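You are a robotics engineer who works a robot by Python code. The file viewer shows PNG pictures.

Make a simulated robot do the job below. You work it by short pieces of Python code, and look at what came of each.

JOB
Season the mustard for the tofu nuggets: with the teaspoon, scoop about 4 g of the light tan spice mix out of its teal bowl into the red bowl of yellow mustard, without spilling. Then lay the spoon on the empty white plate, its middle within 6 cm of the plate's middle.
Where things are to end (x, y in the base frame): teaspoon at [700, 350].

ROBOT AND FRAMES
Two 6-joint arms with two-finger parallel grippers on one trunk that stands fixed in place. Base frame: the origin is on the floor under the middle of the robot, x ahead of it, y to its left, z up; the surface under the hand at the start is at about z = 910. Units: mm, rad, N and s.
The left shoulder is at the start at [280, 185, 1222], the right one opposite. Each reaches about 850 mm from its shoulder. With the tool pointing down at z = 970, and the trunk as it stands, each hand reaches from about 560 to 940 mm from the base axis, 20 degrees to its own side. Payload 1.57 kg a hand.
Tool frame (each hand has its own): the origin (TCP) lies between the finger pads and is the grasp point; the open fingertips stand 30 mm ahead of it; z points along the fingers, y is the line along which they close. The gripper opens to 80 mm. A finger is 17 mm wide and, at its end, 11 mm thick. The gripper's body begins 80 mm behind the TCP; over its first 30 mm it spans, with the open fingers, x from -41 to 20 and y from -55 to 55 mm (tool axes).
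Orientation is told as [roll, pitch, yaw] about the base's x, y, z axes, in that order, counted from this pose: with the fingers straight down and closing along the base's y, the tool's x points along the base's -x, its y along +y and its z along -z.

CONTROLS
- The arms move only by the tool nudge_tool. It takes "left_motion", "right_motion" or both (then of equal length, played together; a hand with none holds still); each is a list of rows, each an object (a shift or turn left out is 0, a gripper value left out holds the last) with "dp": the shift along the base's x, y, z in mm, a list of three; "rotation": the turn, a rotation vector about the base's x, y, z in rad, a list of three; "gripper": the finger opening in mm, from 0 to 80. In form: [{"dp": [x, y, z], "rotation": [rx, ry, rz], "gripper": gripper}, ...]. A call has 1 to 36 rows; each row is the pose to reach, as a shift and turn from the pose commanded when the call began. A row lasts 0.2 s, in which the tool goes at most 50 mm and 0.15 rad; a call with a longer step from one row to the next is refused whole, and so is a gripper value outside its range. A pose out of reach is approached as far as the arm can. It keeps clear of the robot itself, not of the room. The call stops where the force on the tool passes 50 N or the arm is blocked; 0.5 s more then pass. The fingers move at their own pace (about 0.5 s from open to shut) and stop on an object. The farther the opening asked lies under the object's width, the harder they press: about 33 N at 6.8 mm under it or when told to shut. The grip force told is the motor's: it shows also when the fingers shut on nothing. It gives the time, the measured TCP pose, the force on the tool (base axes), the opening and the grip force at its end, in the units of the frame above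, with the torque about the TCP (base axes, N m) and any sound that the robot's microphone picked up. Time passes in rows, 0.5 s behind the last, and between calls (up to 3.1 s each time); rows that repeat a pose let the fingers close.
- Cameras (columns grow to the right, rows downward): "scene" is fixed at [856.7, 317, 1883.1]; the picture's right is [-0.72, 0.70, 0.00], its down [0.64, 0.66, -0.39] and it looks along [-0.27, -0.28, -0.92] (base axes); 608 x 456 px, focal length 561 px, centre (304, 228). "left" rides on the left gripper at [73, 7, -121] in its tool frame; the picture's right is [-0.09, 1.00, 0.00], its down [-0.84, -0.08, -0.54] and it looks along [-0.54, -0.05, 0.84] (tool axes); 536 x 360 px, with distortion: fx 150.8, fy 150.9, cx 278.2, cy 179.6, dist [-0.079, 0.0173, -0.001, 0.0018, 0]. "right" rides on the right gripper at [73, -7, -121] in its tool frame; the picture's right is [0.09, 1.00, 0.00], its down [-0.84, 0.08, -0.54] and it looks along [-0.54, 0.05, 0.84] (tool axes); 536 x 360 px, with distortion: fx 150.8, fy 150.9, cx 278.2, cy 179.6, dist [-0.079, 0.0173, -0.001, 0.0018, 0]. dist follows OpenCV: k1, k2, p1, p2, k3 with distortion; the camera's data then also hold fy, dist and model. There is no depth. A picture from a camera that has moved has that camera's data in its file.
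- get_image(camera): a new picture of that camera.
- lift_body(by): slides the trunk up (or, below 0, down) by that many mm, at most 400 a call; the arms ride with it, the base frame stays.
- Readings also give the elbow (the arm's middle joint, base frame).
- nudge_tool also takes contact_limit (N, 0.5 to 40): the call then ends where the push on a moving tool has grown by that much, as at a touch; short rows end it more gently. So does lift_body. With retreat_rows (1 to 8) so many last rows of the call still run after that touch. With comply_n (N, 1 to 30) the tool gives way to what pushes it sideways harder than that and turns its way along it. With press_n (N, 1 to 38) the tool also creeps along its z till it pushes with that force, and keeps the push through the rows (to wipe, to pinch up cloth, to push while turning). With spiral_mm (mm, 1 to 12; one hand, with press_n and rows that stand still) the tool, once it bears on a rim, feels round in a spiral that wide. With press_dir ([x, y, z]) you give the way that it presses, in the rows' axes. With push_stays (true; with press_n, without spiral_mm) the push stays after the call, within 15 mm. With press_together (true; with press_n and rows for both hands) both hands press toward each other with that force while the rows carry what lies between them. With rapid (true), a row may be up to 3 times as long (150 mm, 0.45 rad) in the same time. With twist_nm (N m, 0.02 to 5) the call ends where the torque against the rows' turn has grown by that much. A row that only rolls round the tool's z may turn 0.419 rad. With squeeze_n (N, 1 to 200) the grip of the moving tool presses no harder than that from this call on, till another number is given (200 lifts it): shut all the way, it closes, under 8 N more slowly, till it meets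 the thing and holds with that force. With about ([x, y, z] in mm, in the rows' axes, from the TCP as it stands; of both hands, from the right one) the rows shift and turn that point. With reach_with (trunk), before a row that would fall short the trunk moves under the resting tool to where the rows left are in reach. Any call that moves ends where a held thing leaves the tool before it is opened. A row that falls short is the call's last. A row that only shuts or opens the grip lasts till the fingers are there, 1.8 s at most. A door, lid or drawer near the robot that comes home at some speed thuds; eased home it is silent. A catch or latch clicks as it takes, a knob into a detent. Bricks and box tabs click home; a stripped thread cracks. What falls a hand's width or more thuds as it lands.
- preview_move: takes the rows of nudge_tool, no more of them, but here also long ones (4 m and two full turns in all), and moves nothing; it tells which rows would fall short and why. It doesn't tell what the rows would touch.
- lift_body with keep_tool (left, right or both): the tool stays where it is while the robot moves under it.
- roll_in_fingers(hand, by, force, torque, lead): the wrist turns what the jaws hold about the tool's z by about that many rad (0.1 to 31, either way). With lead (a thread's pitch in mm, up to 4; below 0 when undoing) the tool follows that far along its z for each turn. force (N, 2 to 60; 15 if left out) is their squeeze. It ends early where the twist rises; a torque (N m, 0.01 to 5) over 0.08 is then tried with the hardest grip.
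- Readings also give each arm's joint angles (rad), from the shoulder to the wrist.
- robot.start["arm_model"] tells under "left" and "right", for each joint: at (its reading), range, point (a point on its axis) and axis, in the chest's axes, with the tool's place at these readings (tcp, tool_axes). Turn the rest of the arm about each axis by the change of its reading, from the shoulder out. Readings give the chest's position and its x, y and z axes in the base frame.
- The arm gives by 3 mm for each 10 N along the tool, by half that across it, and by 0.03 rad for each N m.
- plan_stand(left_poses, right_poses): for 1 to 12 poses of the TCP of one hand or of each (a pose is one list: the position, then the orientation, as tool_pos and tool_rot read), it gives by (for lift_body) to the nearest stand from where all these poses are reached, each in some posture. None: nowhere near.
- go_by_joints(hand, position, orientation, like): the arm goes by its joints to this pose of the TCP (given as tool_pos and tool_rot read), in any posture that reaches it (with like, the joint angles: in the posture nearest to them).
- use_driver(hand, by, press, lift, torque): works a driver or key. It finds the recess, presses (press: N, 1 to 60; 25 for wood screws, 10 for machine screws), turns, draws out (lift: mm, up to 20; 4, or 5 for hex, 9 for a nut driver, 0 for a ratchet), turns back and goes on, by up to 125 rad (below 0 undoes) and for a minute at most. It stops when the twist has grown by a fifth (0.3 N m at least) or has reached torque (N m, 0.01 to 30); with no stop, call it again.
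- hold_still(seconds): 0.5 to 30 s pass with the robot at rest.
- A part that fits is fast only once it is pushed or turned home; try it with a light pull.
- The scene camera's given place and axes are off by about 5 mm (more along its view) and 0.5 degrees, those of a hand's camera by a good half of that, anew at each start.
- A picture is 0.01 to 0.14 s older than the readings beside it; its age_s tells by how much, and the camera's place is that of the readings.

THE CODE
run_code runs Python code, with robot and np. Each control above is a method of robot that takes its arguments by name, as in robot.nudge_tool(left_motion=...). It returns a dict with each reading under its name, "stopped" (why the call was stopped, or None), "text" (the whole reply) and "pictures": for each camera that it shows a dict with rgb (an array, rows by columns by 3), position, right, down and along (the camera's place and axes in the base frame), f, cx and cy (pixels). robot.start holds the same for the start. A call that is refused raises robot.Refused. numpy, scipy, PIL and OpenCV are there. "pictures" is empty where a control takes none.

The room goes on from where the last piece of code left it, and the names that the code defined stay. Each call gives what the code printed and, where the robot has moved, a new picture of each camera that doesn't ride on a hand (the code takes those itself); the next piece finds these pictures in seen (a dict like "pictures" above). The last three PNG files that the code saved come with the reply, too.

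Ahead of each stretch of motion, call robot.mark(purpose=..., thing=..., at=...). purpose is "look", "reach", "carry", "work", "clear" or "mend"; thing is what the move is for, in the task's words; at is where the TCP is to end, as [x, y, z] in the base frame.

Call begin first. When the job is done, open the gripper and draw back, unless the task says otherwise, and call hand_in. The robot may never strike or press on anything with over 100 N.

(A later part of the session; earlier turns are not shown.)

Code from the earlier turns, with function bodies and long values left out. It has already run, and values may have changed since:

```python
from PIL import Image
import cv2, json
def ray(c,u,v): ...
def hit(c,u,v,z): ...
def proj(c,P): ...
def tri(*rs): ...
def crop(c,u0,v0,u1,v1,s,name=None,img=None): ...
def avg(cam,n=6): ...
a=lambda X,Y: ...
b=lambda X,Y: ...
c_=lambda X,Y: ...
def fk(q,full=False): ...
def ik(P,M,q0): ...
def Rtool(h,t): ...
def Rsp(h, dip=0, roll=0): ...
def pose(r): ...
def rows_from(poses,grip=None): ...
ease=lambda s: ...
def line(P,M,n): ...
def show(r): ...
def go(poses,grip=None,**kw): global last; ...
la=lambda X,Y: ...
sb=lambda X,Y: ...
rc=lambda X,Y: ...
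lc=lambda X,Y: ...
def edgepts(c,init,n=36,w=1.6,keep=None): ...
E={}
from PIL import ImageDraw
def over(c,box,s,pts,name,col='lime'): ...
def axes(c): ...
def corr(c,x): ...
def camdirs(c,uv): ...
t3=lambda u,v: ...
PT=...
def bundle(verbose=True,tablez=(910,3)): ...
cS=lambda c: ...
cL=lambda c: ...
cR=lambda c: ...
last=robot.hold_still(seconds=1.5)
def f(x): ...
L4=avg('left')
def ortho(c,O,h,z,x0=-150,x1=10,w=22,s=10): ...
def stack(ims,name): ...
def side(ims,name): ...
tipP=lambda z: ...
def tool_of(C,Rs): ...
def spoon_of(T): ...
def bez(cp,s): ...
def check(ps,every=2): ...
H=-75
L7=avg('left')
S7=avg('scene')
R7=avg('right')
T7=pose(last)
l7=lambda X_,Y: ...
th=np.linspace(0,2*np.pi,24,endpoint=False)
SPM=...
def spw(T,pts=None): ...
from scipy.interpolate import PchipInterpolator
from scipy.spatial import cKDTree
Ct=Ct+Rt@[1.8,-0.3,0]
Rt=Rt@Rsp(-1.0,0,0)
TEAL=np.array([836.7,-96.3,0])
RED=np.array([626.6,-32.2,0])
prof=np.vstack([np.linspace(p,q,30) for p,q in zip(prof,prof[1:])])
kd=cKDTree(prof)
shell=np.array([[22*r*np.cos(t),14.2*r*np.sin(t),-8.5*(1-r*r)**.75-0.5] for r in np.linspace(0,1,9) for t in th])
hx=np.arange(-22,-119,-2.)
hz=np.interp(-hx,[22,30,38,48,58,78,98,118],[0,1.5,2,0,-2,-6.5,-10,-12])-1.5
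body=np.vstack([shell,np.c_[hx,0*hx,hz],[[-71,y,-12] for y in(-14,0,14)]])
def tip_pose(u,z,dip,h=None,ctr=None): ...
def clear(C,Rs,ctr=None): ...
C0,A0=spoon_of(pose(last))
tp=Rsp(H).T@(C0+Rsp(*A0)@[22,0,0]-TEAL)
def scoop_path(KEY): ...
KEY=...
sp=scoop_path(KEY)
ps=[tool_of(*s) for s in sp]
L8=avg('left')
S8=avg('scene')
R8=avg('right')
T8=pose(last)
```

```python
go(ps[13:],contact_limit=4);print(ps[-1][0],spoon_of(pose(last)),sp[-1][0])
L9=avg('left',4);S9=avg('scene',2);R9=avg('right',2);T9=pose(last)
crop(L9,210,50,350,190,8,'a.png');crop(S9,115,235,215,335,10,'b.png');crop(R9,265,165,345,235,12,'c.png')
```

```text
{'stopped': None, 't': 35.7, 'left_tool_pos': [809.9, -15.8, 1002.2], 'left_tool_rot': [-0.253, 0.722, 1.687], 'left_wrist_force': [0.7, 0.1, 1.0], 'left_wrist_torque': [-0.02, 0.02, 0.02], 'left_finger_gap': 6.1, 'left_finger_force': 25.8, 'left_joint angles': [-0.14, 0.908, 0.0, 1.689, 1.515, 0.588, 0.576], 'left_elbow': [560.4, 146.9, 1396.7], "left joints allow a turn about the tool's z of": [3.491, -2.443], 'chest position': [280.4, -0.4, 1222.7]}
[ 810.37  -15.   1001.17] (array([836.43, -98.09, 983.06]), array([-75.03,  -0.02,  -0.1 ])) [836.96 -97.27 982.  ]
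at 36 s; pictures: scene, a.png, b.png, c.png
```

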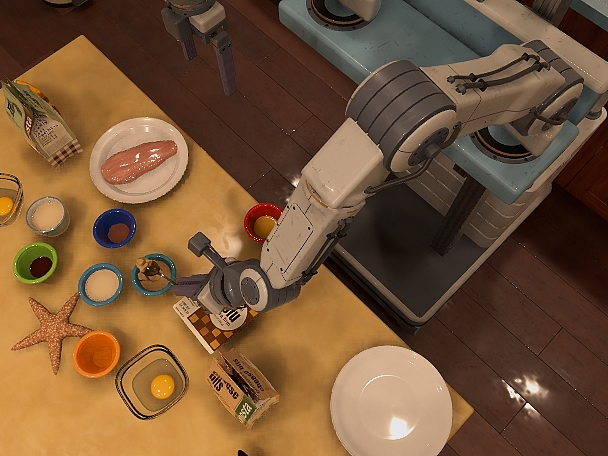

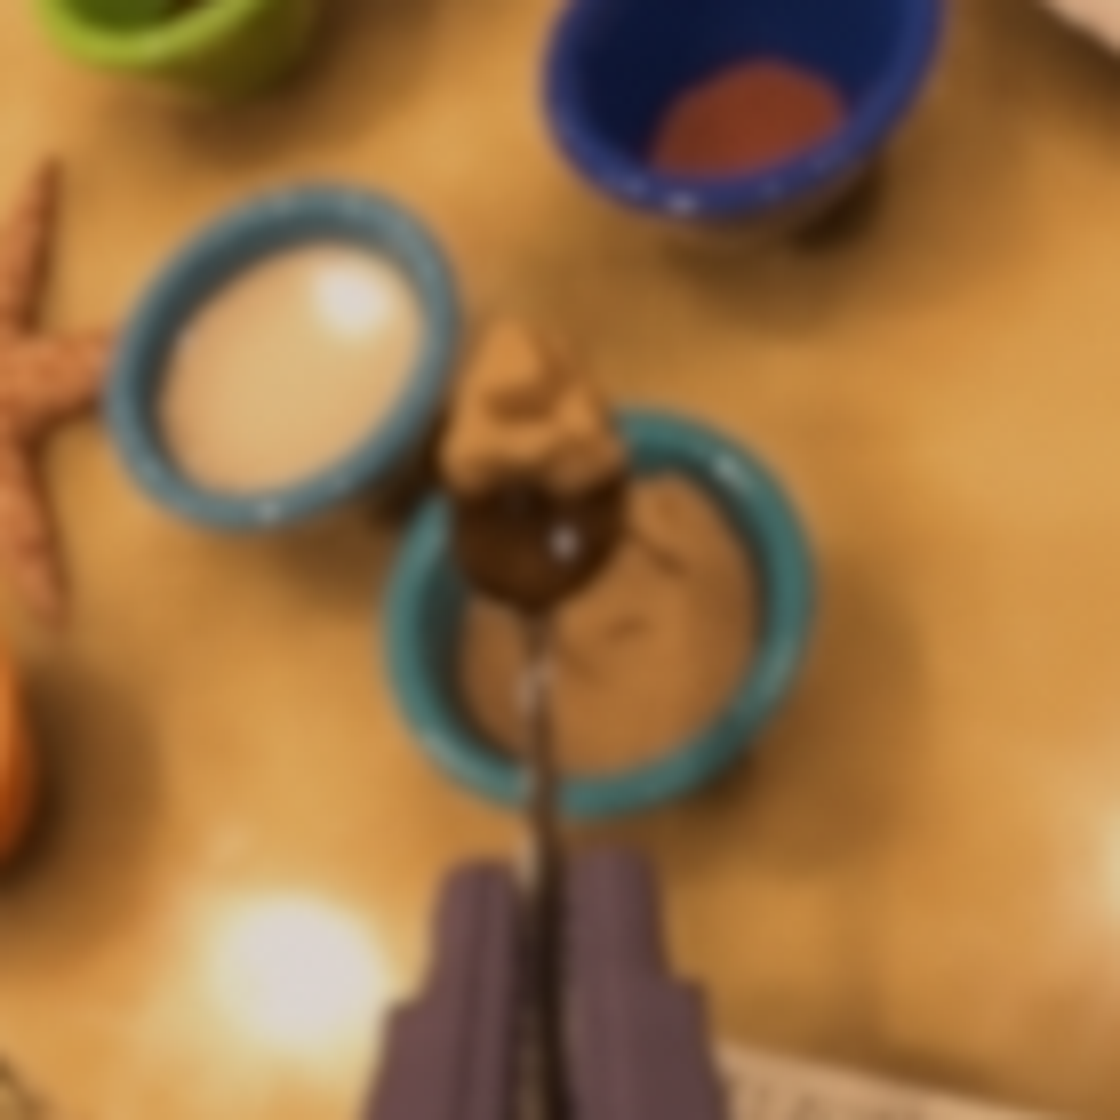

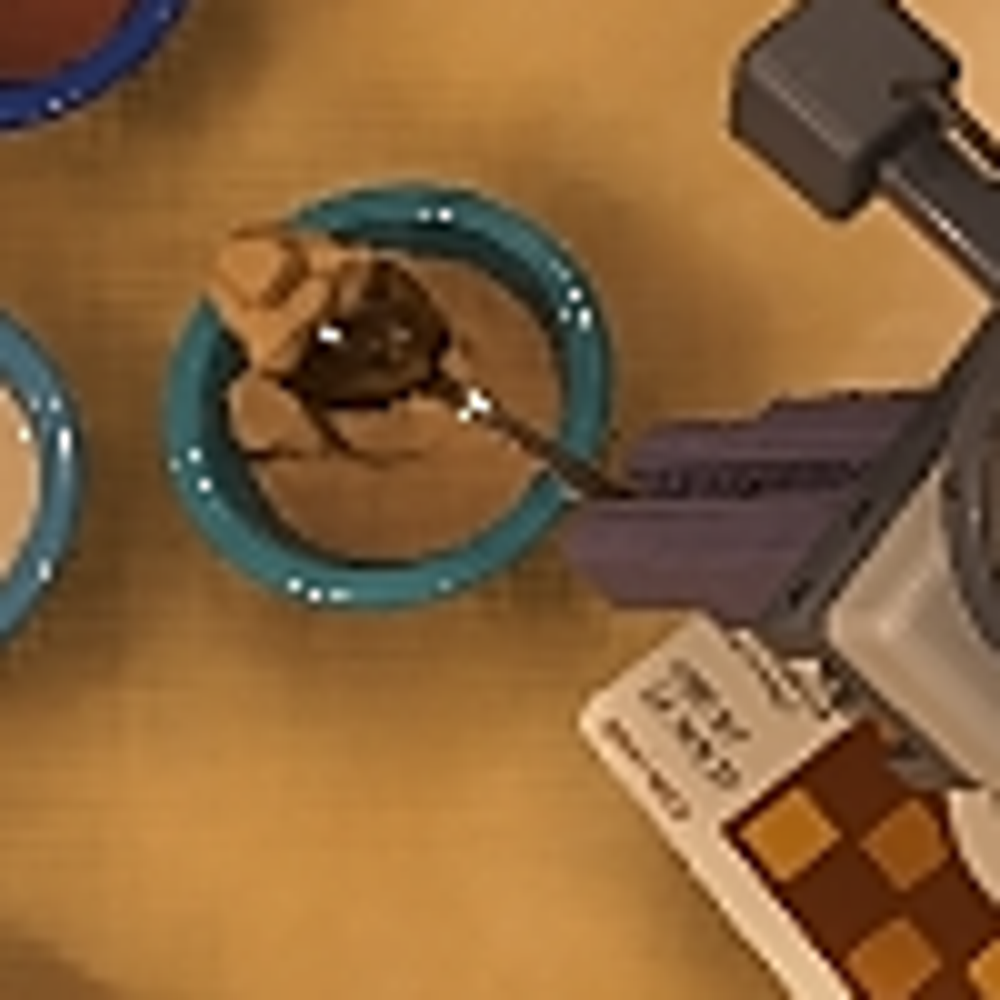

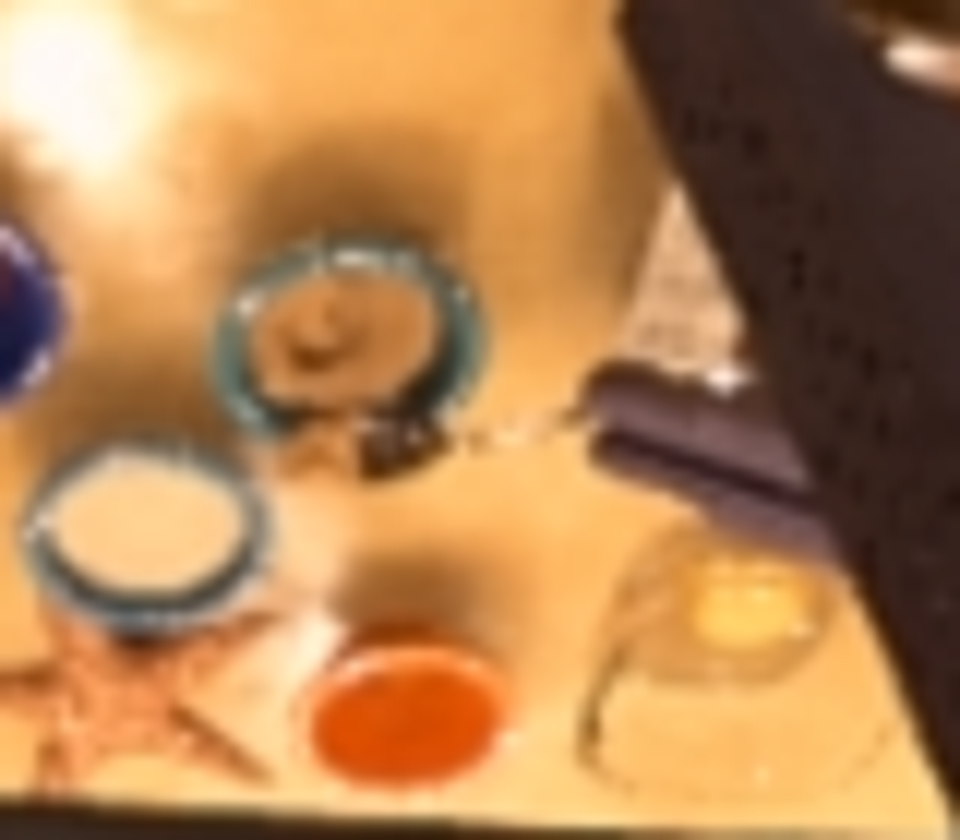

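```python
def sortho(c,T,z=0,s=14):
    xs=np.arange(-30,45,1/s);ys=np.arange(25,-25,-1/s);XX,YY=np.meshgrid(xs,ys)
    uv=(proj(c,spw(T,np.c_[XX.ravel(),YY.ravel(),np.full(XX.size,z)]))-.5).reshape(*XX.shape,2).astype(np.float32)
    im=Image.fromarray(cv2.remap(c['rgb'],uv[...,0],uv[...,1],cv2.INTER_CUBIC));d=ImageDraw.Draw(im)
    for x in range(-30,45,10):
        for y in(-20,-10,0,10,20): d.ellipse([(x+30)*s-1,(25-y)*s-1,(x+30)*s+1,(25-y)*s+1],fill='cyan')
    for x,y,_ in SPM[:24]: d.ellipse([(x+30)*s-1.5,(25-y)*s-1.5,(x+30)*s+1.5,(25-y)*s+1.5],fill='lime')
    P,M=T;v=(M@Rt).T@(c['position']-P-M@Ct);print('shift per mm height',-v[:2]/v[2])
    return im
sortho(cL(L9),T9).save('a.png');sortho(cS(S9),T9).save('b.png');sortho(cR(R9),T9).save('c.png')
```

```text
shift per mm height [0.73 0.23]
shift per mm height [ 0.44 -0.14]
shift per mm height [0.  0.9]
at 36 s; pictures: a.png, b.png, c.png
```

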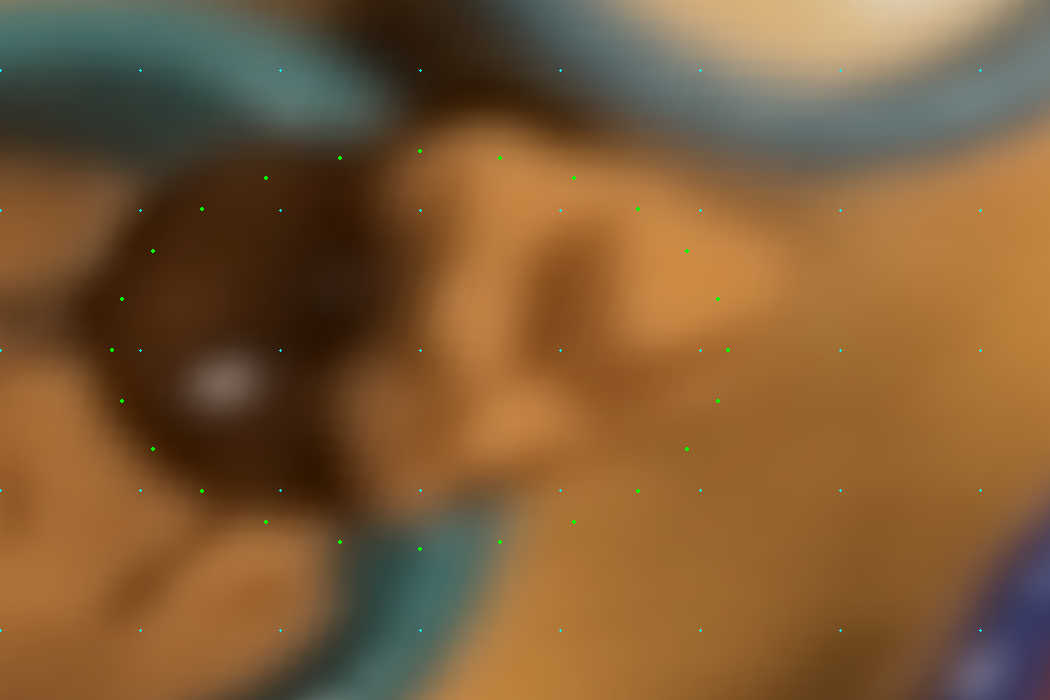

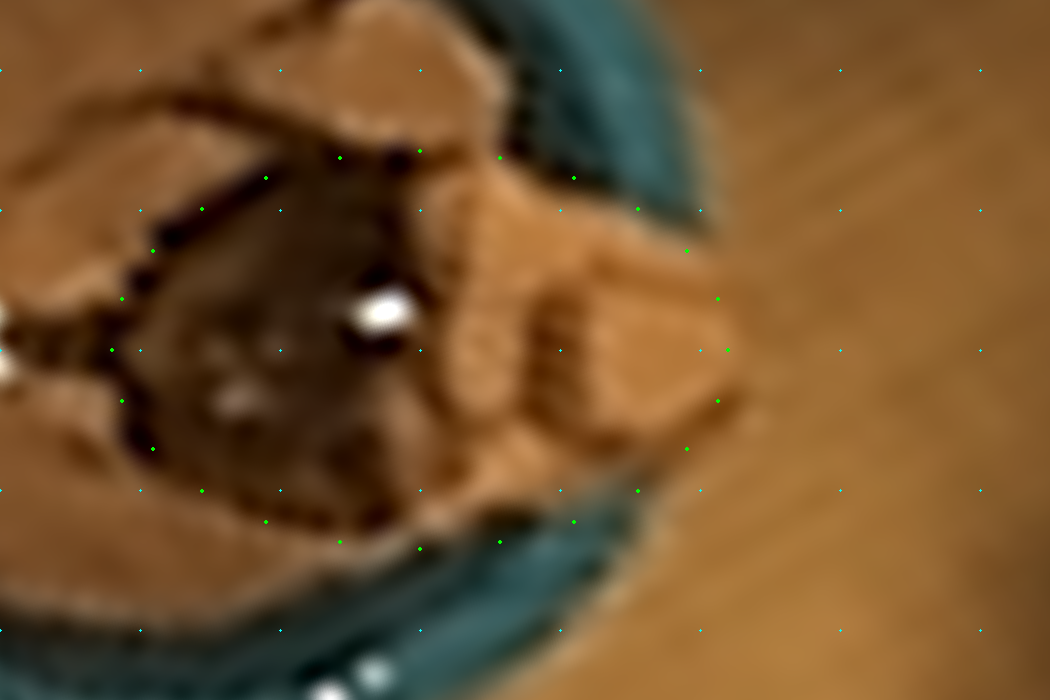

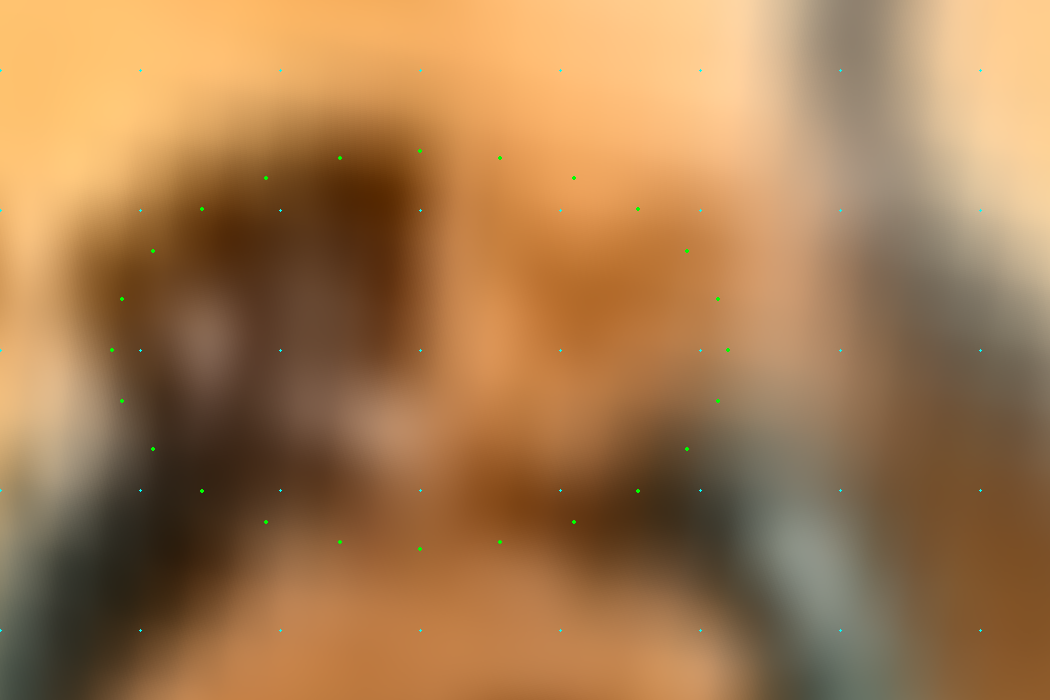

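```python
HR=-82
mj=lambda s:s**3*(10-15*s+6*s*s)
def carry_path(n=24):
    C0,A0=spoon_of(pose(last));C1=RED+Rsp(HR)@[-15,0,970];out=[]
    for s in np.linspace(0,1,n+1)[1:]:
        e=ease(s)
        C=bez([C0,C0+[-25,4,22],C1+[40,-10,42],C1],e)
        dip=A0[1]*(1-e)-7*ease(min(1,s/0.25))*ease(min(1,(1-s)/0.25))
        out.append((C,Rsp(A0[0]+(HR-A0[0])*e,dip,0)))
    return out
sp=carry_path();ps=[tool_of(*s) for s in sp]
print([tuple((s[0]+s[1]@[-118,0,-13]).round()[[0,2]].astype(int).tolist()) for s in sp]);check(ps,4)
pv=robot.preview_move(left_motion=rows_from(ps))['text'];print(pv)
assert 'every row' in pv and min((s[0]+s[1]@[-118,0,-13])[2] for s in sp if s[0][0]>690)>957
robot.mark(purpose='carry',thing='spoonful of spice mix to the red bowl of mustard',at=[float(v) for v in ps[-1][0]])
go(ps);print(spoon_of(pose(last)),sp[-1][0])
L10=avg('left',4);S10=avg('scene',2);R10=avg('right',2);T10=pose(last)
circ=lambda c,z,r:np.c_[c[0]+r*np.cos(th),c[1]+r*np.sin(th),z+0*th]
over(L10,(210,50,350,190),8,proj(cL(L10),circ(RED,944,38.8)),'a.png');crop(S10,120,180,320,310,8,'b.png');crop(R10,300,105,380,175,12,'c.png')
```

```text
[(806, 969), (805, 968), (803, 966), (800, 964), (795, 964), (789, 965), (780, 967), (770, 969), (758, 971), (744, 972), (729, 973), (713, 973), (697, 973), (682, 971), (667, 969), (654, 966), (642, 963), (632, 959), (624, 956), (618, 955), (613, 955), (610, 956), (609, 957), (608, 957)]
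0 [-0.14  0.91  0.    1.7   1.54  0.6   0.55] e 0.0 dq 0.03 step 0.7 0.009 tips [819. -34. 980.] body [ 779.   43. 1070.] wrist [ 736.  122. 1164.] cam [ 770.    3. 1136.]
4 [-0.09  0.93  0.    1.76  1.68  0.72  0.36] e 0.0 dq 0.04 step 5.3 0.023 tips [808. -31. 980.] body [ 766.   55. 1060.] wrist [ 723.  144. 1145.] cam [ 755.   22. 1130.]
8 [-0.05  0.86  0.    1.92  1.73  0.76  0.23] e 0.0 dq 0.05 step 13.7 0.007 tips [769. -15. 988.] body [ 729.   72. 1068.] wrist [ 688.  163. 1151.] cam [ 717.   40. 1137.]
12 [0.02 0.78 0.   2.15 1.77 0.82 0.02] e 0.0 dq 0.06 step 17.7 0.008 tips [707.  11. 989.] body [ 670.  100. 1069.] wrist [ 631.  192. 1152.] cam [ 657.   68. 1139.]
16 [ 0.11  0.78  0.    2.33  1.8   0.87 -0.2 ] e 0.0 dq 0.05 step 13.3 0.007 tips [650.  35. 979.] body [ 616.  125. 1059.] wrist [ 580.  218. 1142.] cam [ 602.   93. 1129.]
20 [ 0.13  0.76  0.    2.41  1.84  0.83 -0.31] e 0.0 dq 0.03 step 4.7 0.03 tips [621.  46. 968.] body [ 589.  132. 1054.] wrist [ 555.  220. 1143.] cam [ 575.   96. 1122.]
23 [ 0.1   0.73  0.    2.44  1.86  0.76 -0.31] e 0.0 dq 0.01 step 0.6 0.009 tips [616.  48. 967.] body [ 585.  128. 1058.] wrist [ 552.  212. 1153.] cam [ 571.   89. 1124.]
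every row is in reach
{'stopped': None, 't': 41.1, 'left_tool_pos': [609.3, 68.9, 989.6], 'left_tool_rot': [-0.259, 0.72, 1.565], 'left_wrist_force': [-0.2, -0.1, -0.3], 'left_wrist_torque': [0.03, 0.02, -0.03], 'left_finger_gap': 6.0, 'left_finger_force': 25.6, 'left_joint angles': [0.099, 0.726, 0.0, 2.442, 1.873, 0.764, -0.319], 'left_elbow': [523.9, 208.2, 1442.6], "left joints allow a turn about the tool's z of": [2.618, -3.316], 'chest position': [280.3, -0.4, 1222.8]}
(array([626.04, -15.91, 970.37]), array([-81.79,   0.05,   0.17])) [624.51 -17.35 970.  ]
at 41 s; pictures: scene, a.png, b.png, c.png
```

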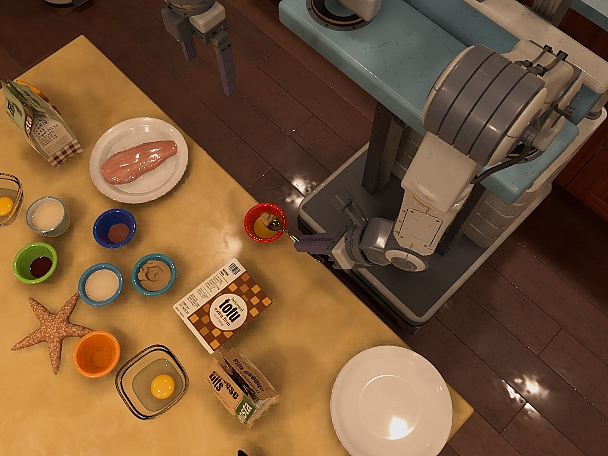

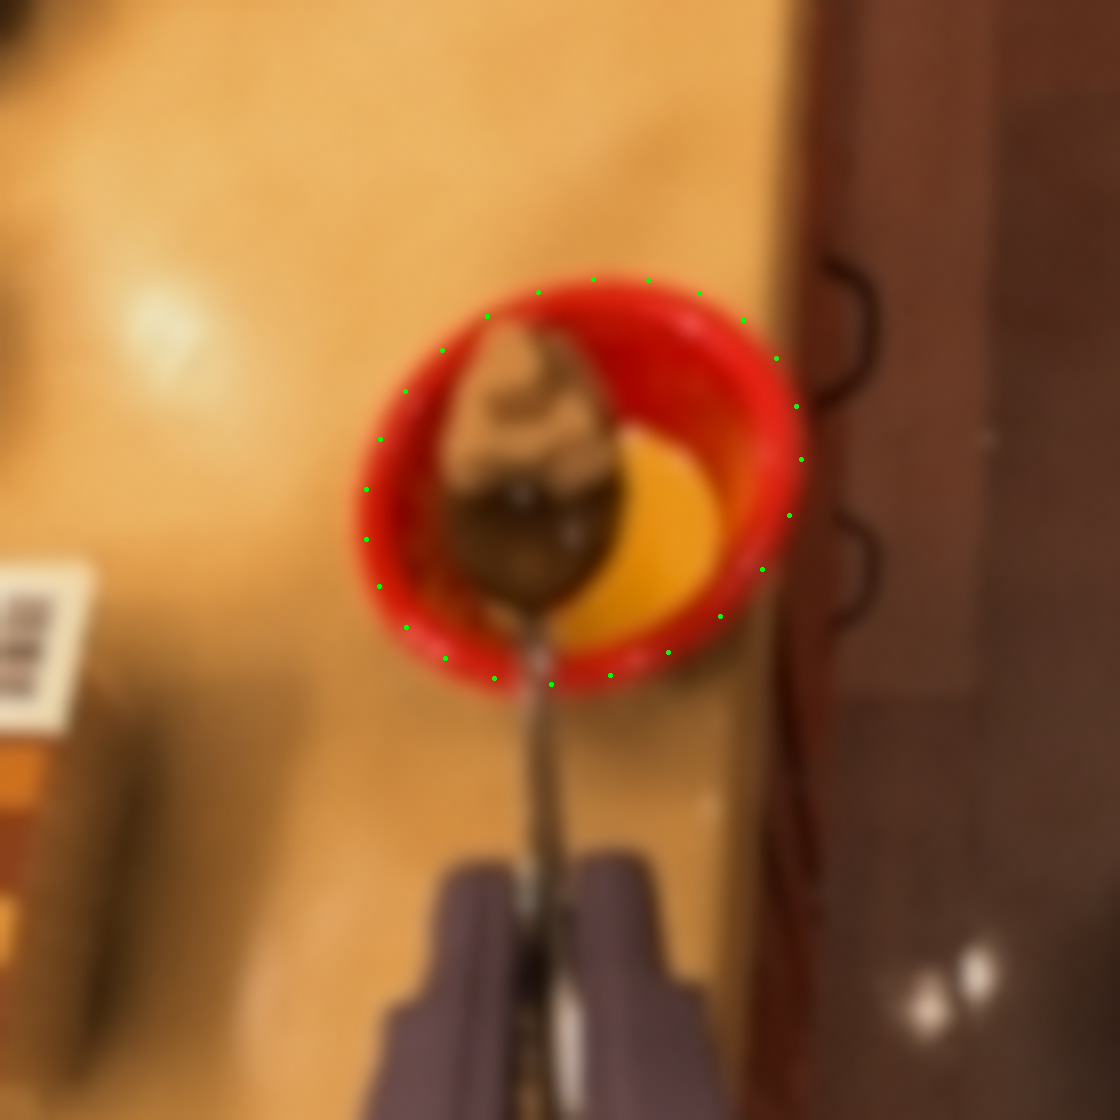

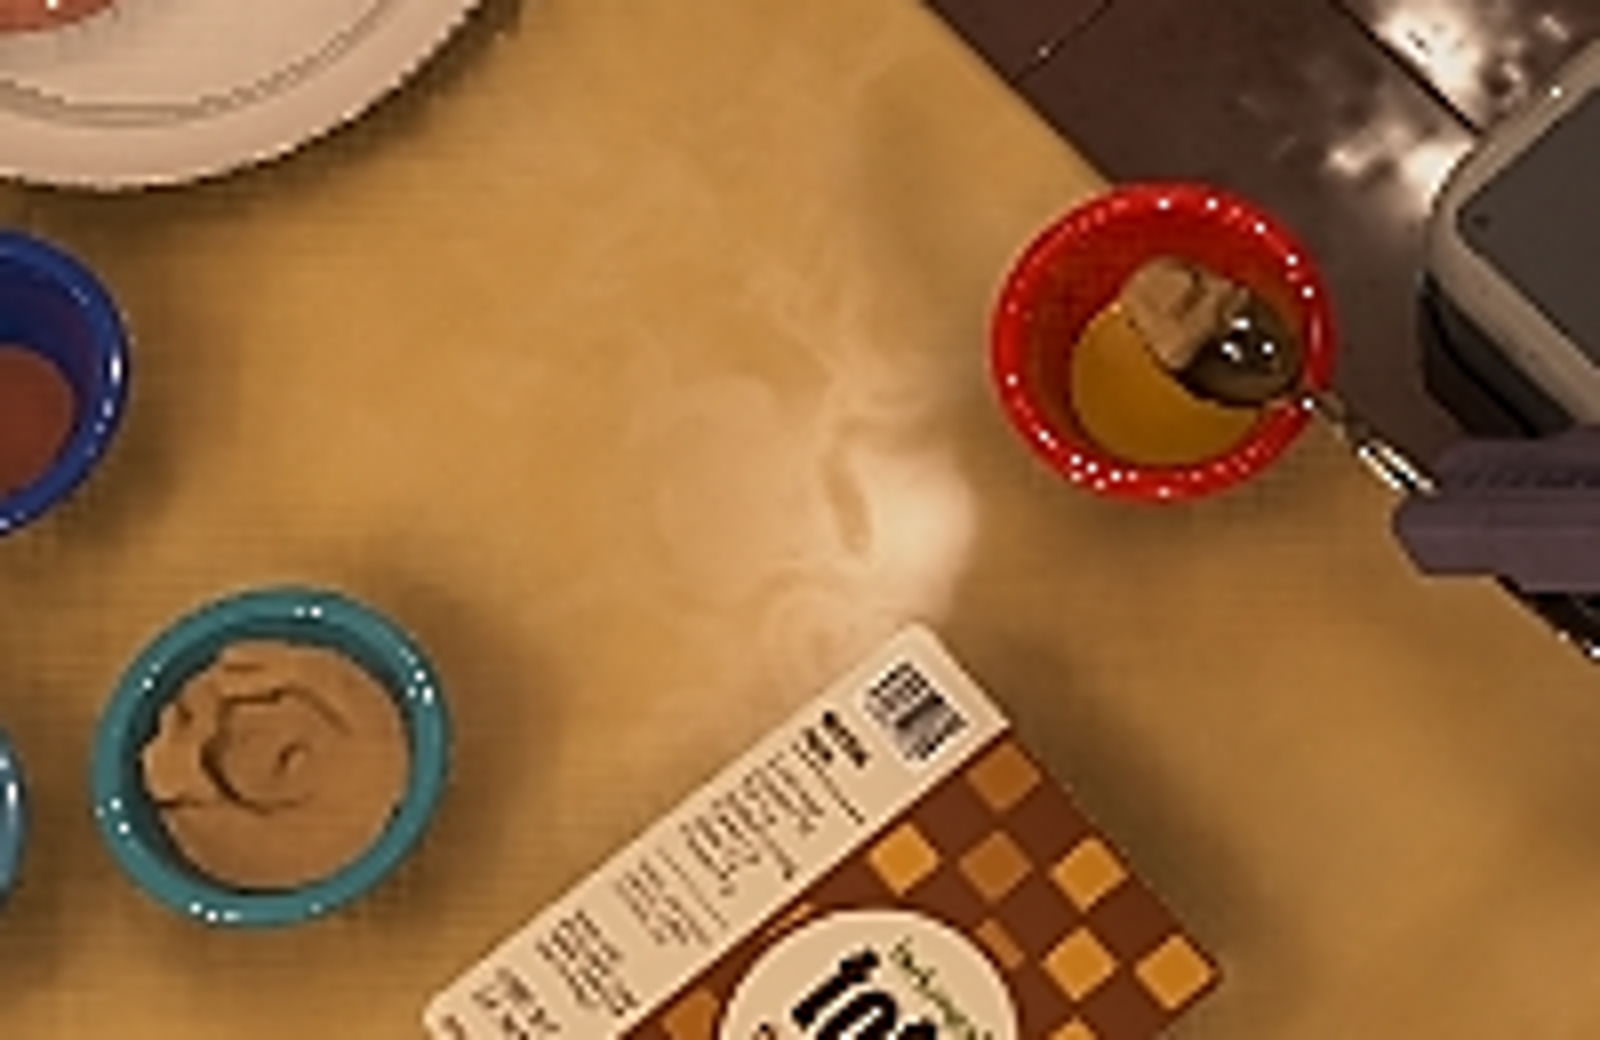

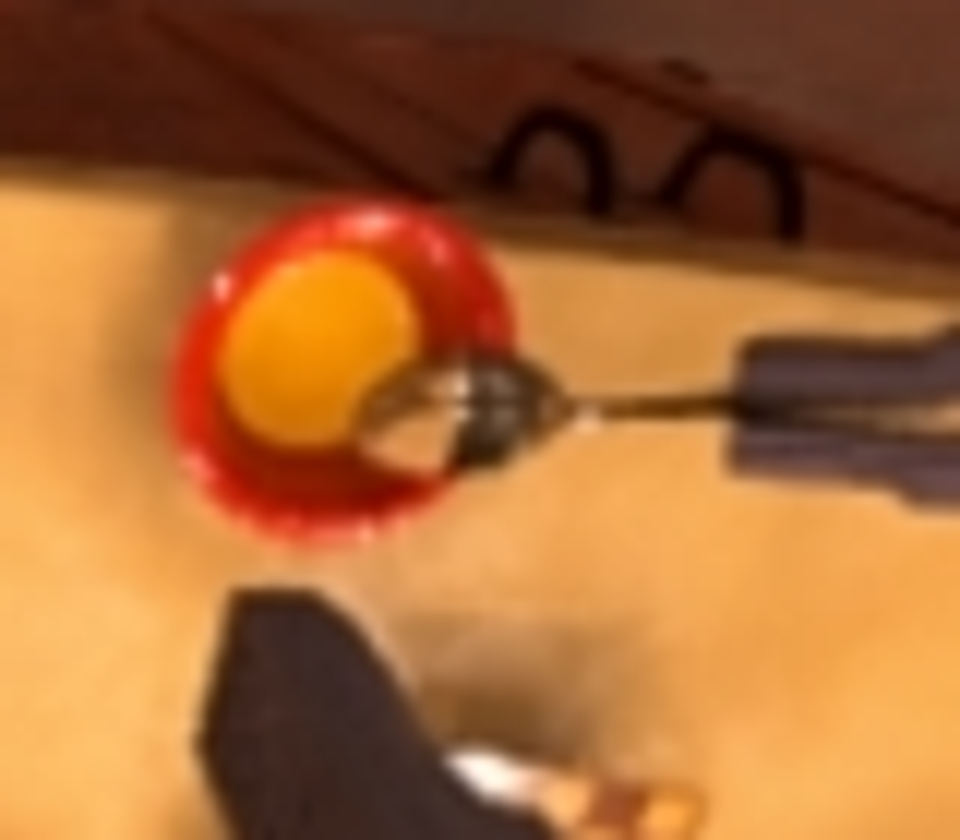

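```python
PV=np.array([14,0,0.])
def pour_path(A1,n=16,z1=947):
    C0,A0=spoon_of(pose(last));Q0=C0+Rsp(*A0)@PV;Q1=RED+Rsp(HR)@[-2,-4,z1];out=[]
    for s in np.linspace(0,1,n+1)[1:]:
        e=ease(s);Rs=Rsp(*(A0+(np.array(A1)-A0)*e));out.append((Q0+(Q1-Q0)*(1-(1-e)**1.4)-Rs@PV,Rs))
    return out
sp=pour_path([-76,55,-55]);ps=[tool_of(*s) for s in sp]
print([float(clear(*s,ctr=RED)[0]) for s in sp],np.degrees(np.arccos(sp[-1][1][2,2])));check(ps,2)
print(robot.preview_move(left_motion=rows_from(ps))['text'])
```

```text
[16.9, 16.6, 16.1, 15.6, 14.9, 14.2, 13.6, 13.1, 12.8, 12.4, 12.3, 12.3, 12.6, 12.9, 13.1, 13.2] 70.79252027465584
0 [ 0.1   0.72  0.    2.43  1.85  0.75 -0.28] e 0.0 dq 0.04 step 0.8 0.015 tips [617.  50. 968.] body [ 586.  129. 1060.] wrist [ 554.  211. 1156.] cam [ 573.   89. 1126.]
2 [ 0.04  0.66  0.    2.4   1.72  0.64 -0.04] e 0.0 dq 0.16 step 3.5 0.067 tips [615.  49. 972.] body [ 592.  122. 1071.] wrist [ 568.  197. 1174.] cam [ 586.   77. 1135.]
4 [-0.04  0.59  0.    2.32  1.35  0.51  0.53] e 0.0 dq 0.33 step 5.4 0.104 tips [613.  48. 978.] body [ 604.  108. 1087.] wrist [ 594.  171. 1201.] cam [ 608.   57. 1146.]
6 [-0.14  0.57  0.    2.18  0.78  0.54  1.32] e 0.0 dq 0.39 step 6.7 0.125 tips [611.  43. 986.] body [ 619.   88. 1103.] wrist [ 628.  135. 1224.] cam [ 637.   30. 1152.]
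8 [-0.22  0.61  0.    2.01  0.43  0.73  1.9 ] e 0.0 dq 0.25 step 7.1 0.13 tips [609.  37. 995.] body [ 636.   66. 1113.] wrist [ 664.   97. 1237.] cam [ 668.    5. 1149.]
10 [-0.28  0.69  0.    1.83  0.29  0.95  2.25] e 0.0 dq 0.16 step 6.6 0.119 tips [ 608.   28. 1002.] body [ 652.   46. 1118.] wrist [ 697.   65. 1239.] cam [ 696.  -14. 1139.]
12 [-0.31  0.76  0.    1.69  0.25  1.12  2.48] e 0.0 dq 0.1 step 5.1 0.091 tips [ 608.   21. 1008.] body [ 664.   31. 1119.] wrist [ 722.   43. 1235.] cam [ 717.  -25. 1128.]
14 [-0.32  0.8   0.    1.61  0.24  1.22  2.6 ] e 0.0 dq 0.05 step 2.6 0.045 tips [ 609.   16. 1011.] body [ 671.   24. 1119.] wrist [ 736.   32. 1232.] cam [ 728.  -30. 1121.]
15 [-0.32  0.81  0.    1.6   0.24  1.23  2.61] e 0.0 dq 0.02 step 0.9 0.016 tips [ 609.   15. 1012.] body [ 672.   23. 1119.] wrist [ 738.   31. 1231.] cam [ 730.  -30. 1120.]
every row is in reach
at 41 s; pictures: scene
```

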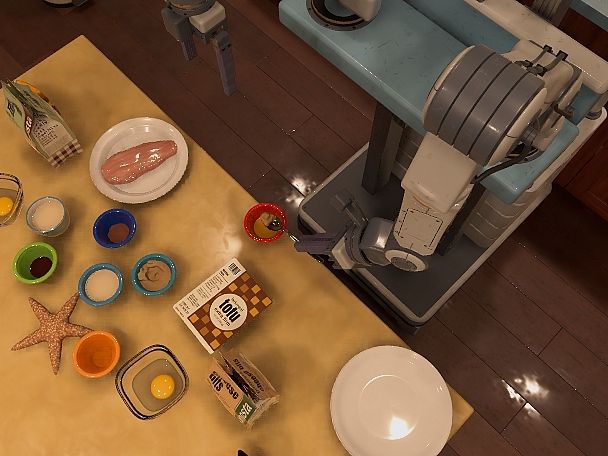

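```python
sp=pour_path([-82,60,-60],24,945);ps=[tool_of(*s) for s in sp]
assert min(clear(*s,ctr=RED)[0] for s in sp)>8
check(ps,6)
pv=robot.preview_move(left_motion=rows_from(ps))['text'];assert 'every row' in pv,pv
robot.mark(purpose='work',thing='tip the spice mix into the red bowl of mustard',at=[float(v) for v in ps[-1][0]])
go(ps);print(spoon_of(pose(last)),sp[-1][0])
L11=avg('left',3);S11=avg('scene',2);R11=avg('right',2);T11=pose(last)
crop(L11,200,40,360,190,7,'a.png');crop(S11,220,180,320,270,10,'b.png');crop(R11,300,105,380,175,12,'c.png')
```

```text
0 [ 0.1   0.72  0.    2.44  1.86  0.75 -0.3 ] e 0.0 dq 0.02 step 0.4 0.008 tips [617.  50. 968.] body [ 586.  129. 1059.] wrist [ 554.  212. 1154.] cam [ 573.   89. 1125.]
6 [-0.04  0.6   0.    2.31  1.33  0.52  0.51] e 0.0 dq 0.24 step 3.9 0.073 tips [615.  48. 978.] body [ 606.  109. 1087.] wrist [ 597.  173. 1200.] cam [ 609.   58. 1145.]
12 [-0.23  0.64  0.    1.95  0.38  0.79  1.91] e 0.0 dq 0.16 step 5.3 0.092 tips [613.  37. 996.] body [ 644.   63. 1114.] wrist [ 676.   90. 1237.] cam [ 674.   -1. 1148.]
18 [-0.34  0.81  0.    1.59  0.19  1.23  2.51] e 0.0 dq 0.07 step 3.9 0.065 tips [ 614.   18. 1009.] body [ 675.   20. 1118.] wrist [ 739.   23. 1232.] cam [ 725.  -39. 1121.]
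23 [-0.36  0.88  0.    1.46  0.18  1.37  2.68] e 0.0 dq 0.01 step 0.5 0.007 tips [ 614.   10. 1014.] body [ 684.    8. 1117.] wrist [ 757.    5. 1225.] cam [ 740.  -46. 1110.]
{'stopped': None, 't': 46.2, 'left_tool_pos': [630.1, 8.3, 1036.8], 'left_tool_rot': [0.407, -0.444, 2.32], 'left_wrist_force': [-0.2, -0.5, -0.5], 'left_wrist_torque': [0.01, -0.03, -0.01], 'left_finger_gap': 6.0, 'left_finger_force': 25.7, 'left_joint angles': [-0.365, 0.881, 0.0, 1.466, 0.183, 1.363, 2.688], 'left_elbow': [538.4, 84.7, 1401.9], "left joints allow a turn about the tool's z of": [5.585, -0.175], 'chest position': [280.4, -0.5, 1222.7]}
(array([620.29, -25.05, 955.35]), array([-81.96,  59.94, -59.92])) [621.39 -23.84 957.12]
at 49 s; pictures: scene, a.png, b.png, c.png
```

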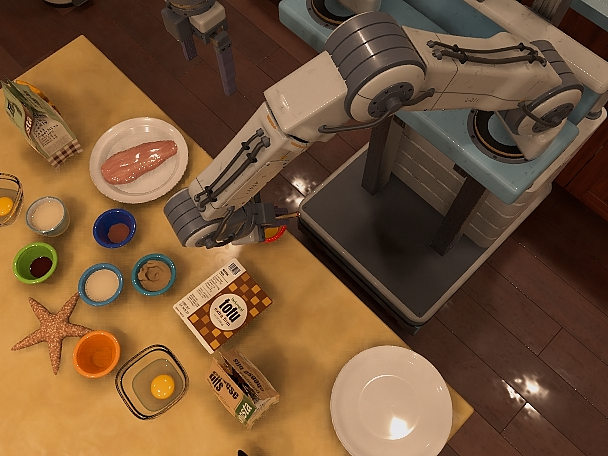

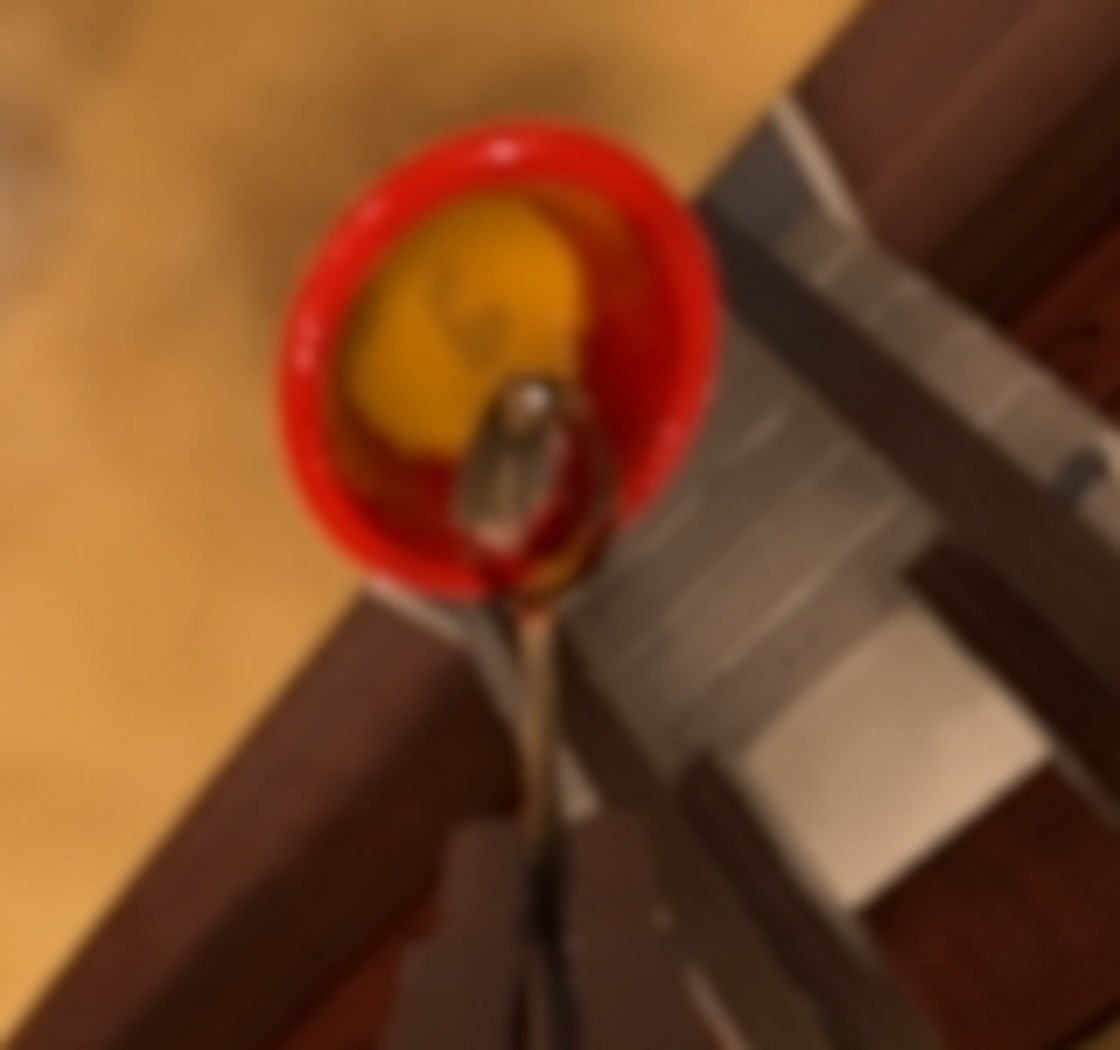

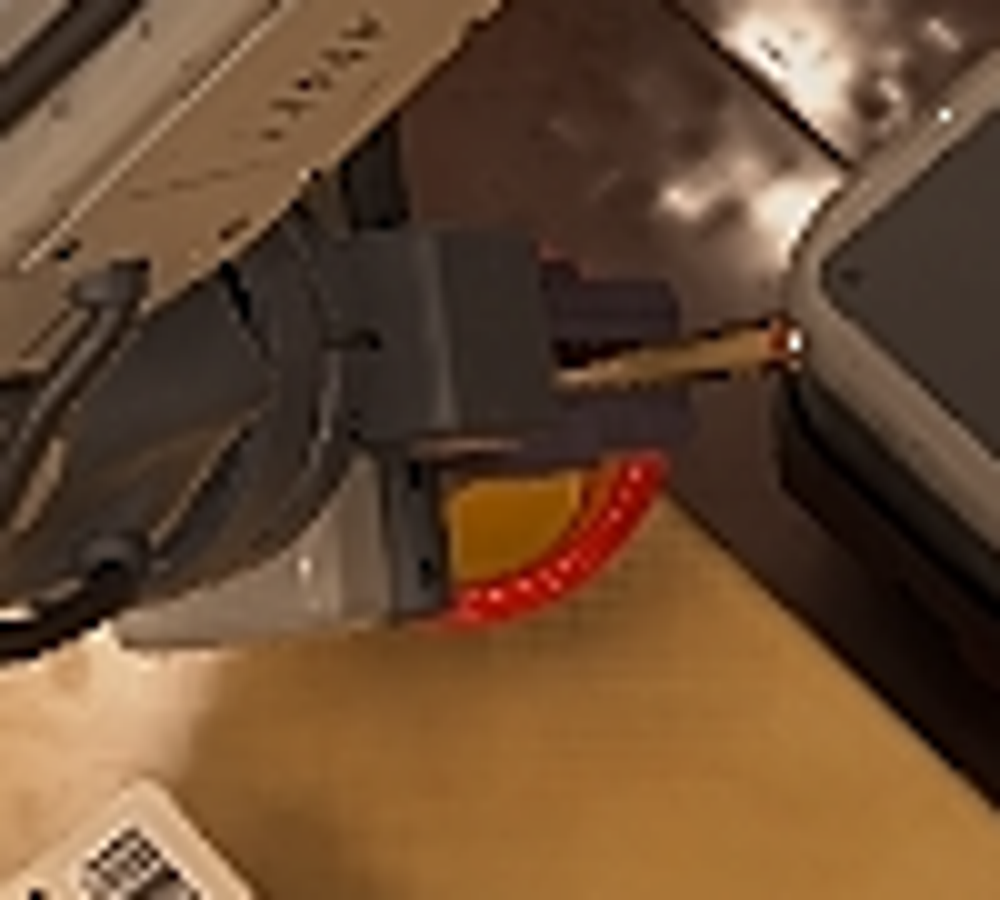

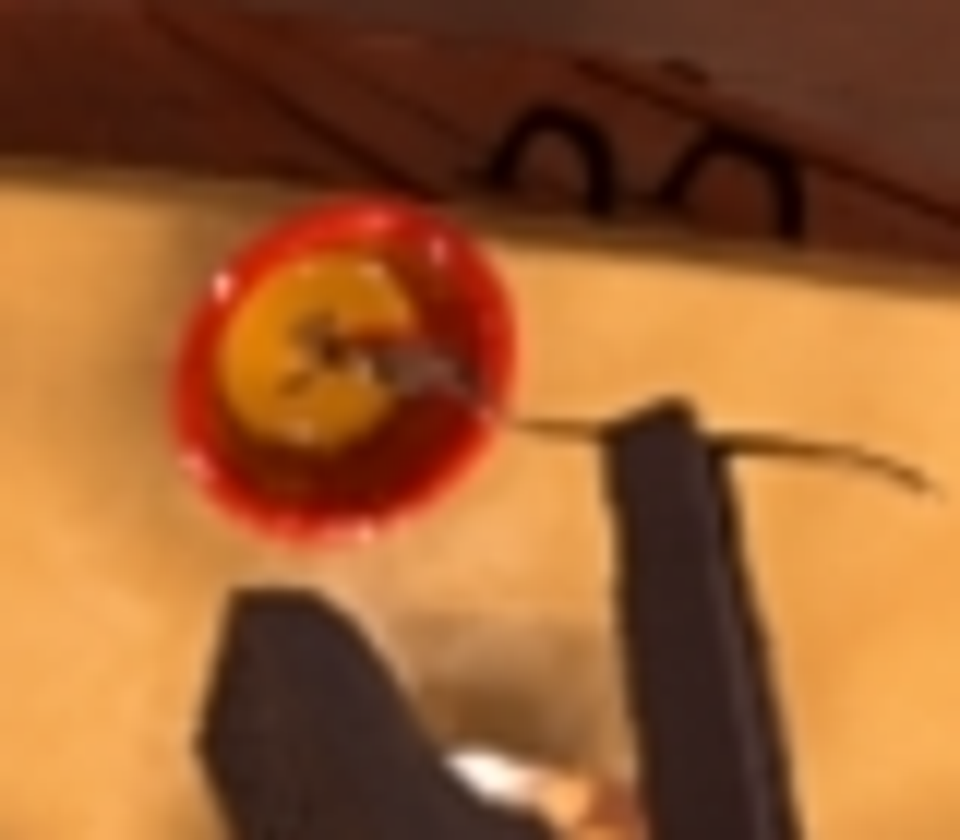

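```python
stack([sortho(cL(L10),T10,s=10),sortho(cS(S10),T10,s=10),sortho(cR(R10),T10,s=10)],'a.png')
def bortho(c,ctr,z,h=H,s=10):
    im=ortho(c,ctr,h,z,-40,40,40,s);v=Rsp(h).T@(c['position']-ctr-[0,0,z]);print('shift',-v[:2]/v[2]);return im
side([bortho(cS(S10),TEAL,933.4),bortho(cR(R10),TEAL,933.4)],'b.png')
side([bortho(cL(L9),TEAL,933.4),bortho(cL(L8),TEAL,933.4)],'c.png')
```

```text
shift per mm height [0.72 0.25]
shift per mm height [ 0.33 -0.31]
shift per mm height [-0.39  0.35]
shift [ 0.41 -0.14]
shift [-0.    0.79]
shift [0.54 0.18]
shift [0.01 0.21]
at 49 s; pictures: a.png, b.png, c.png
```

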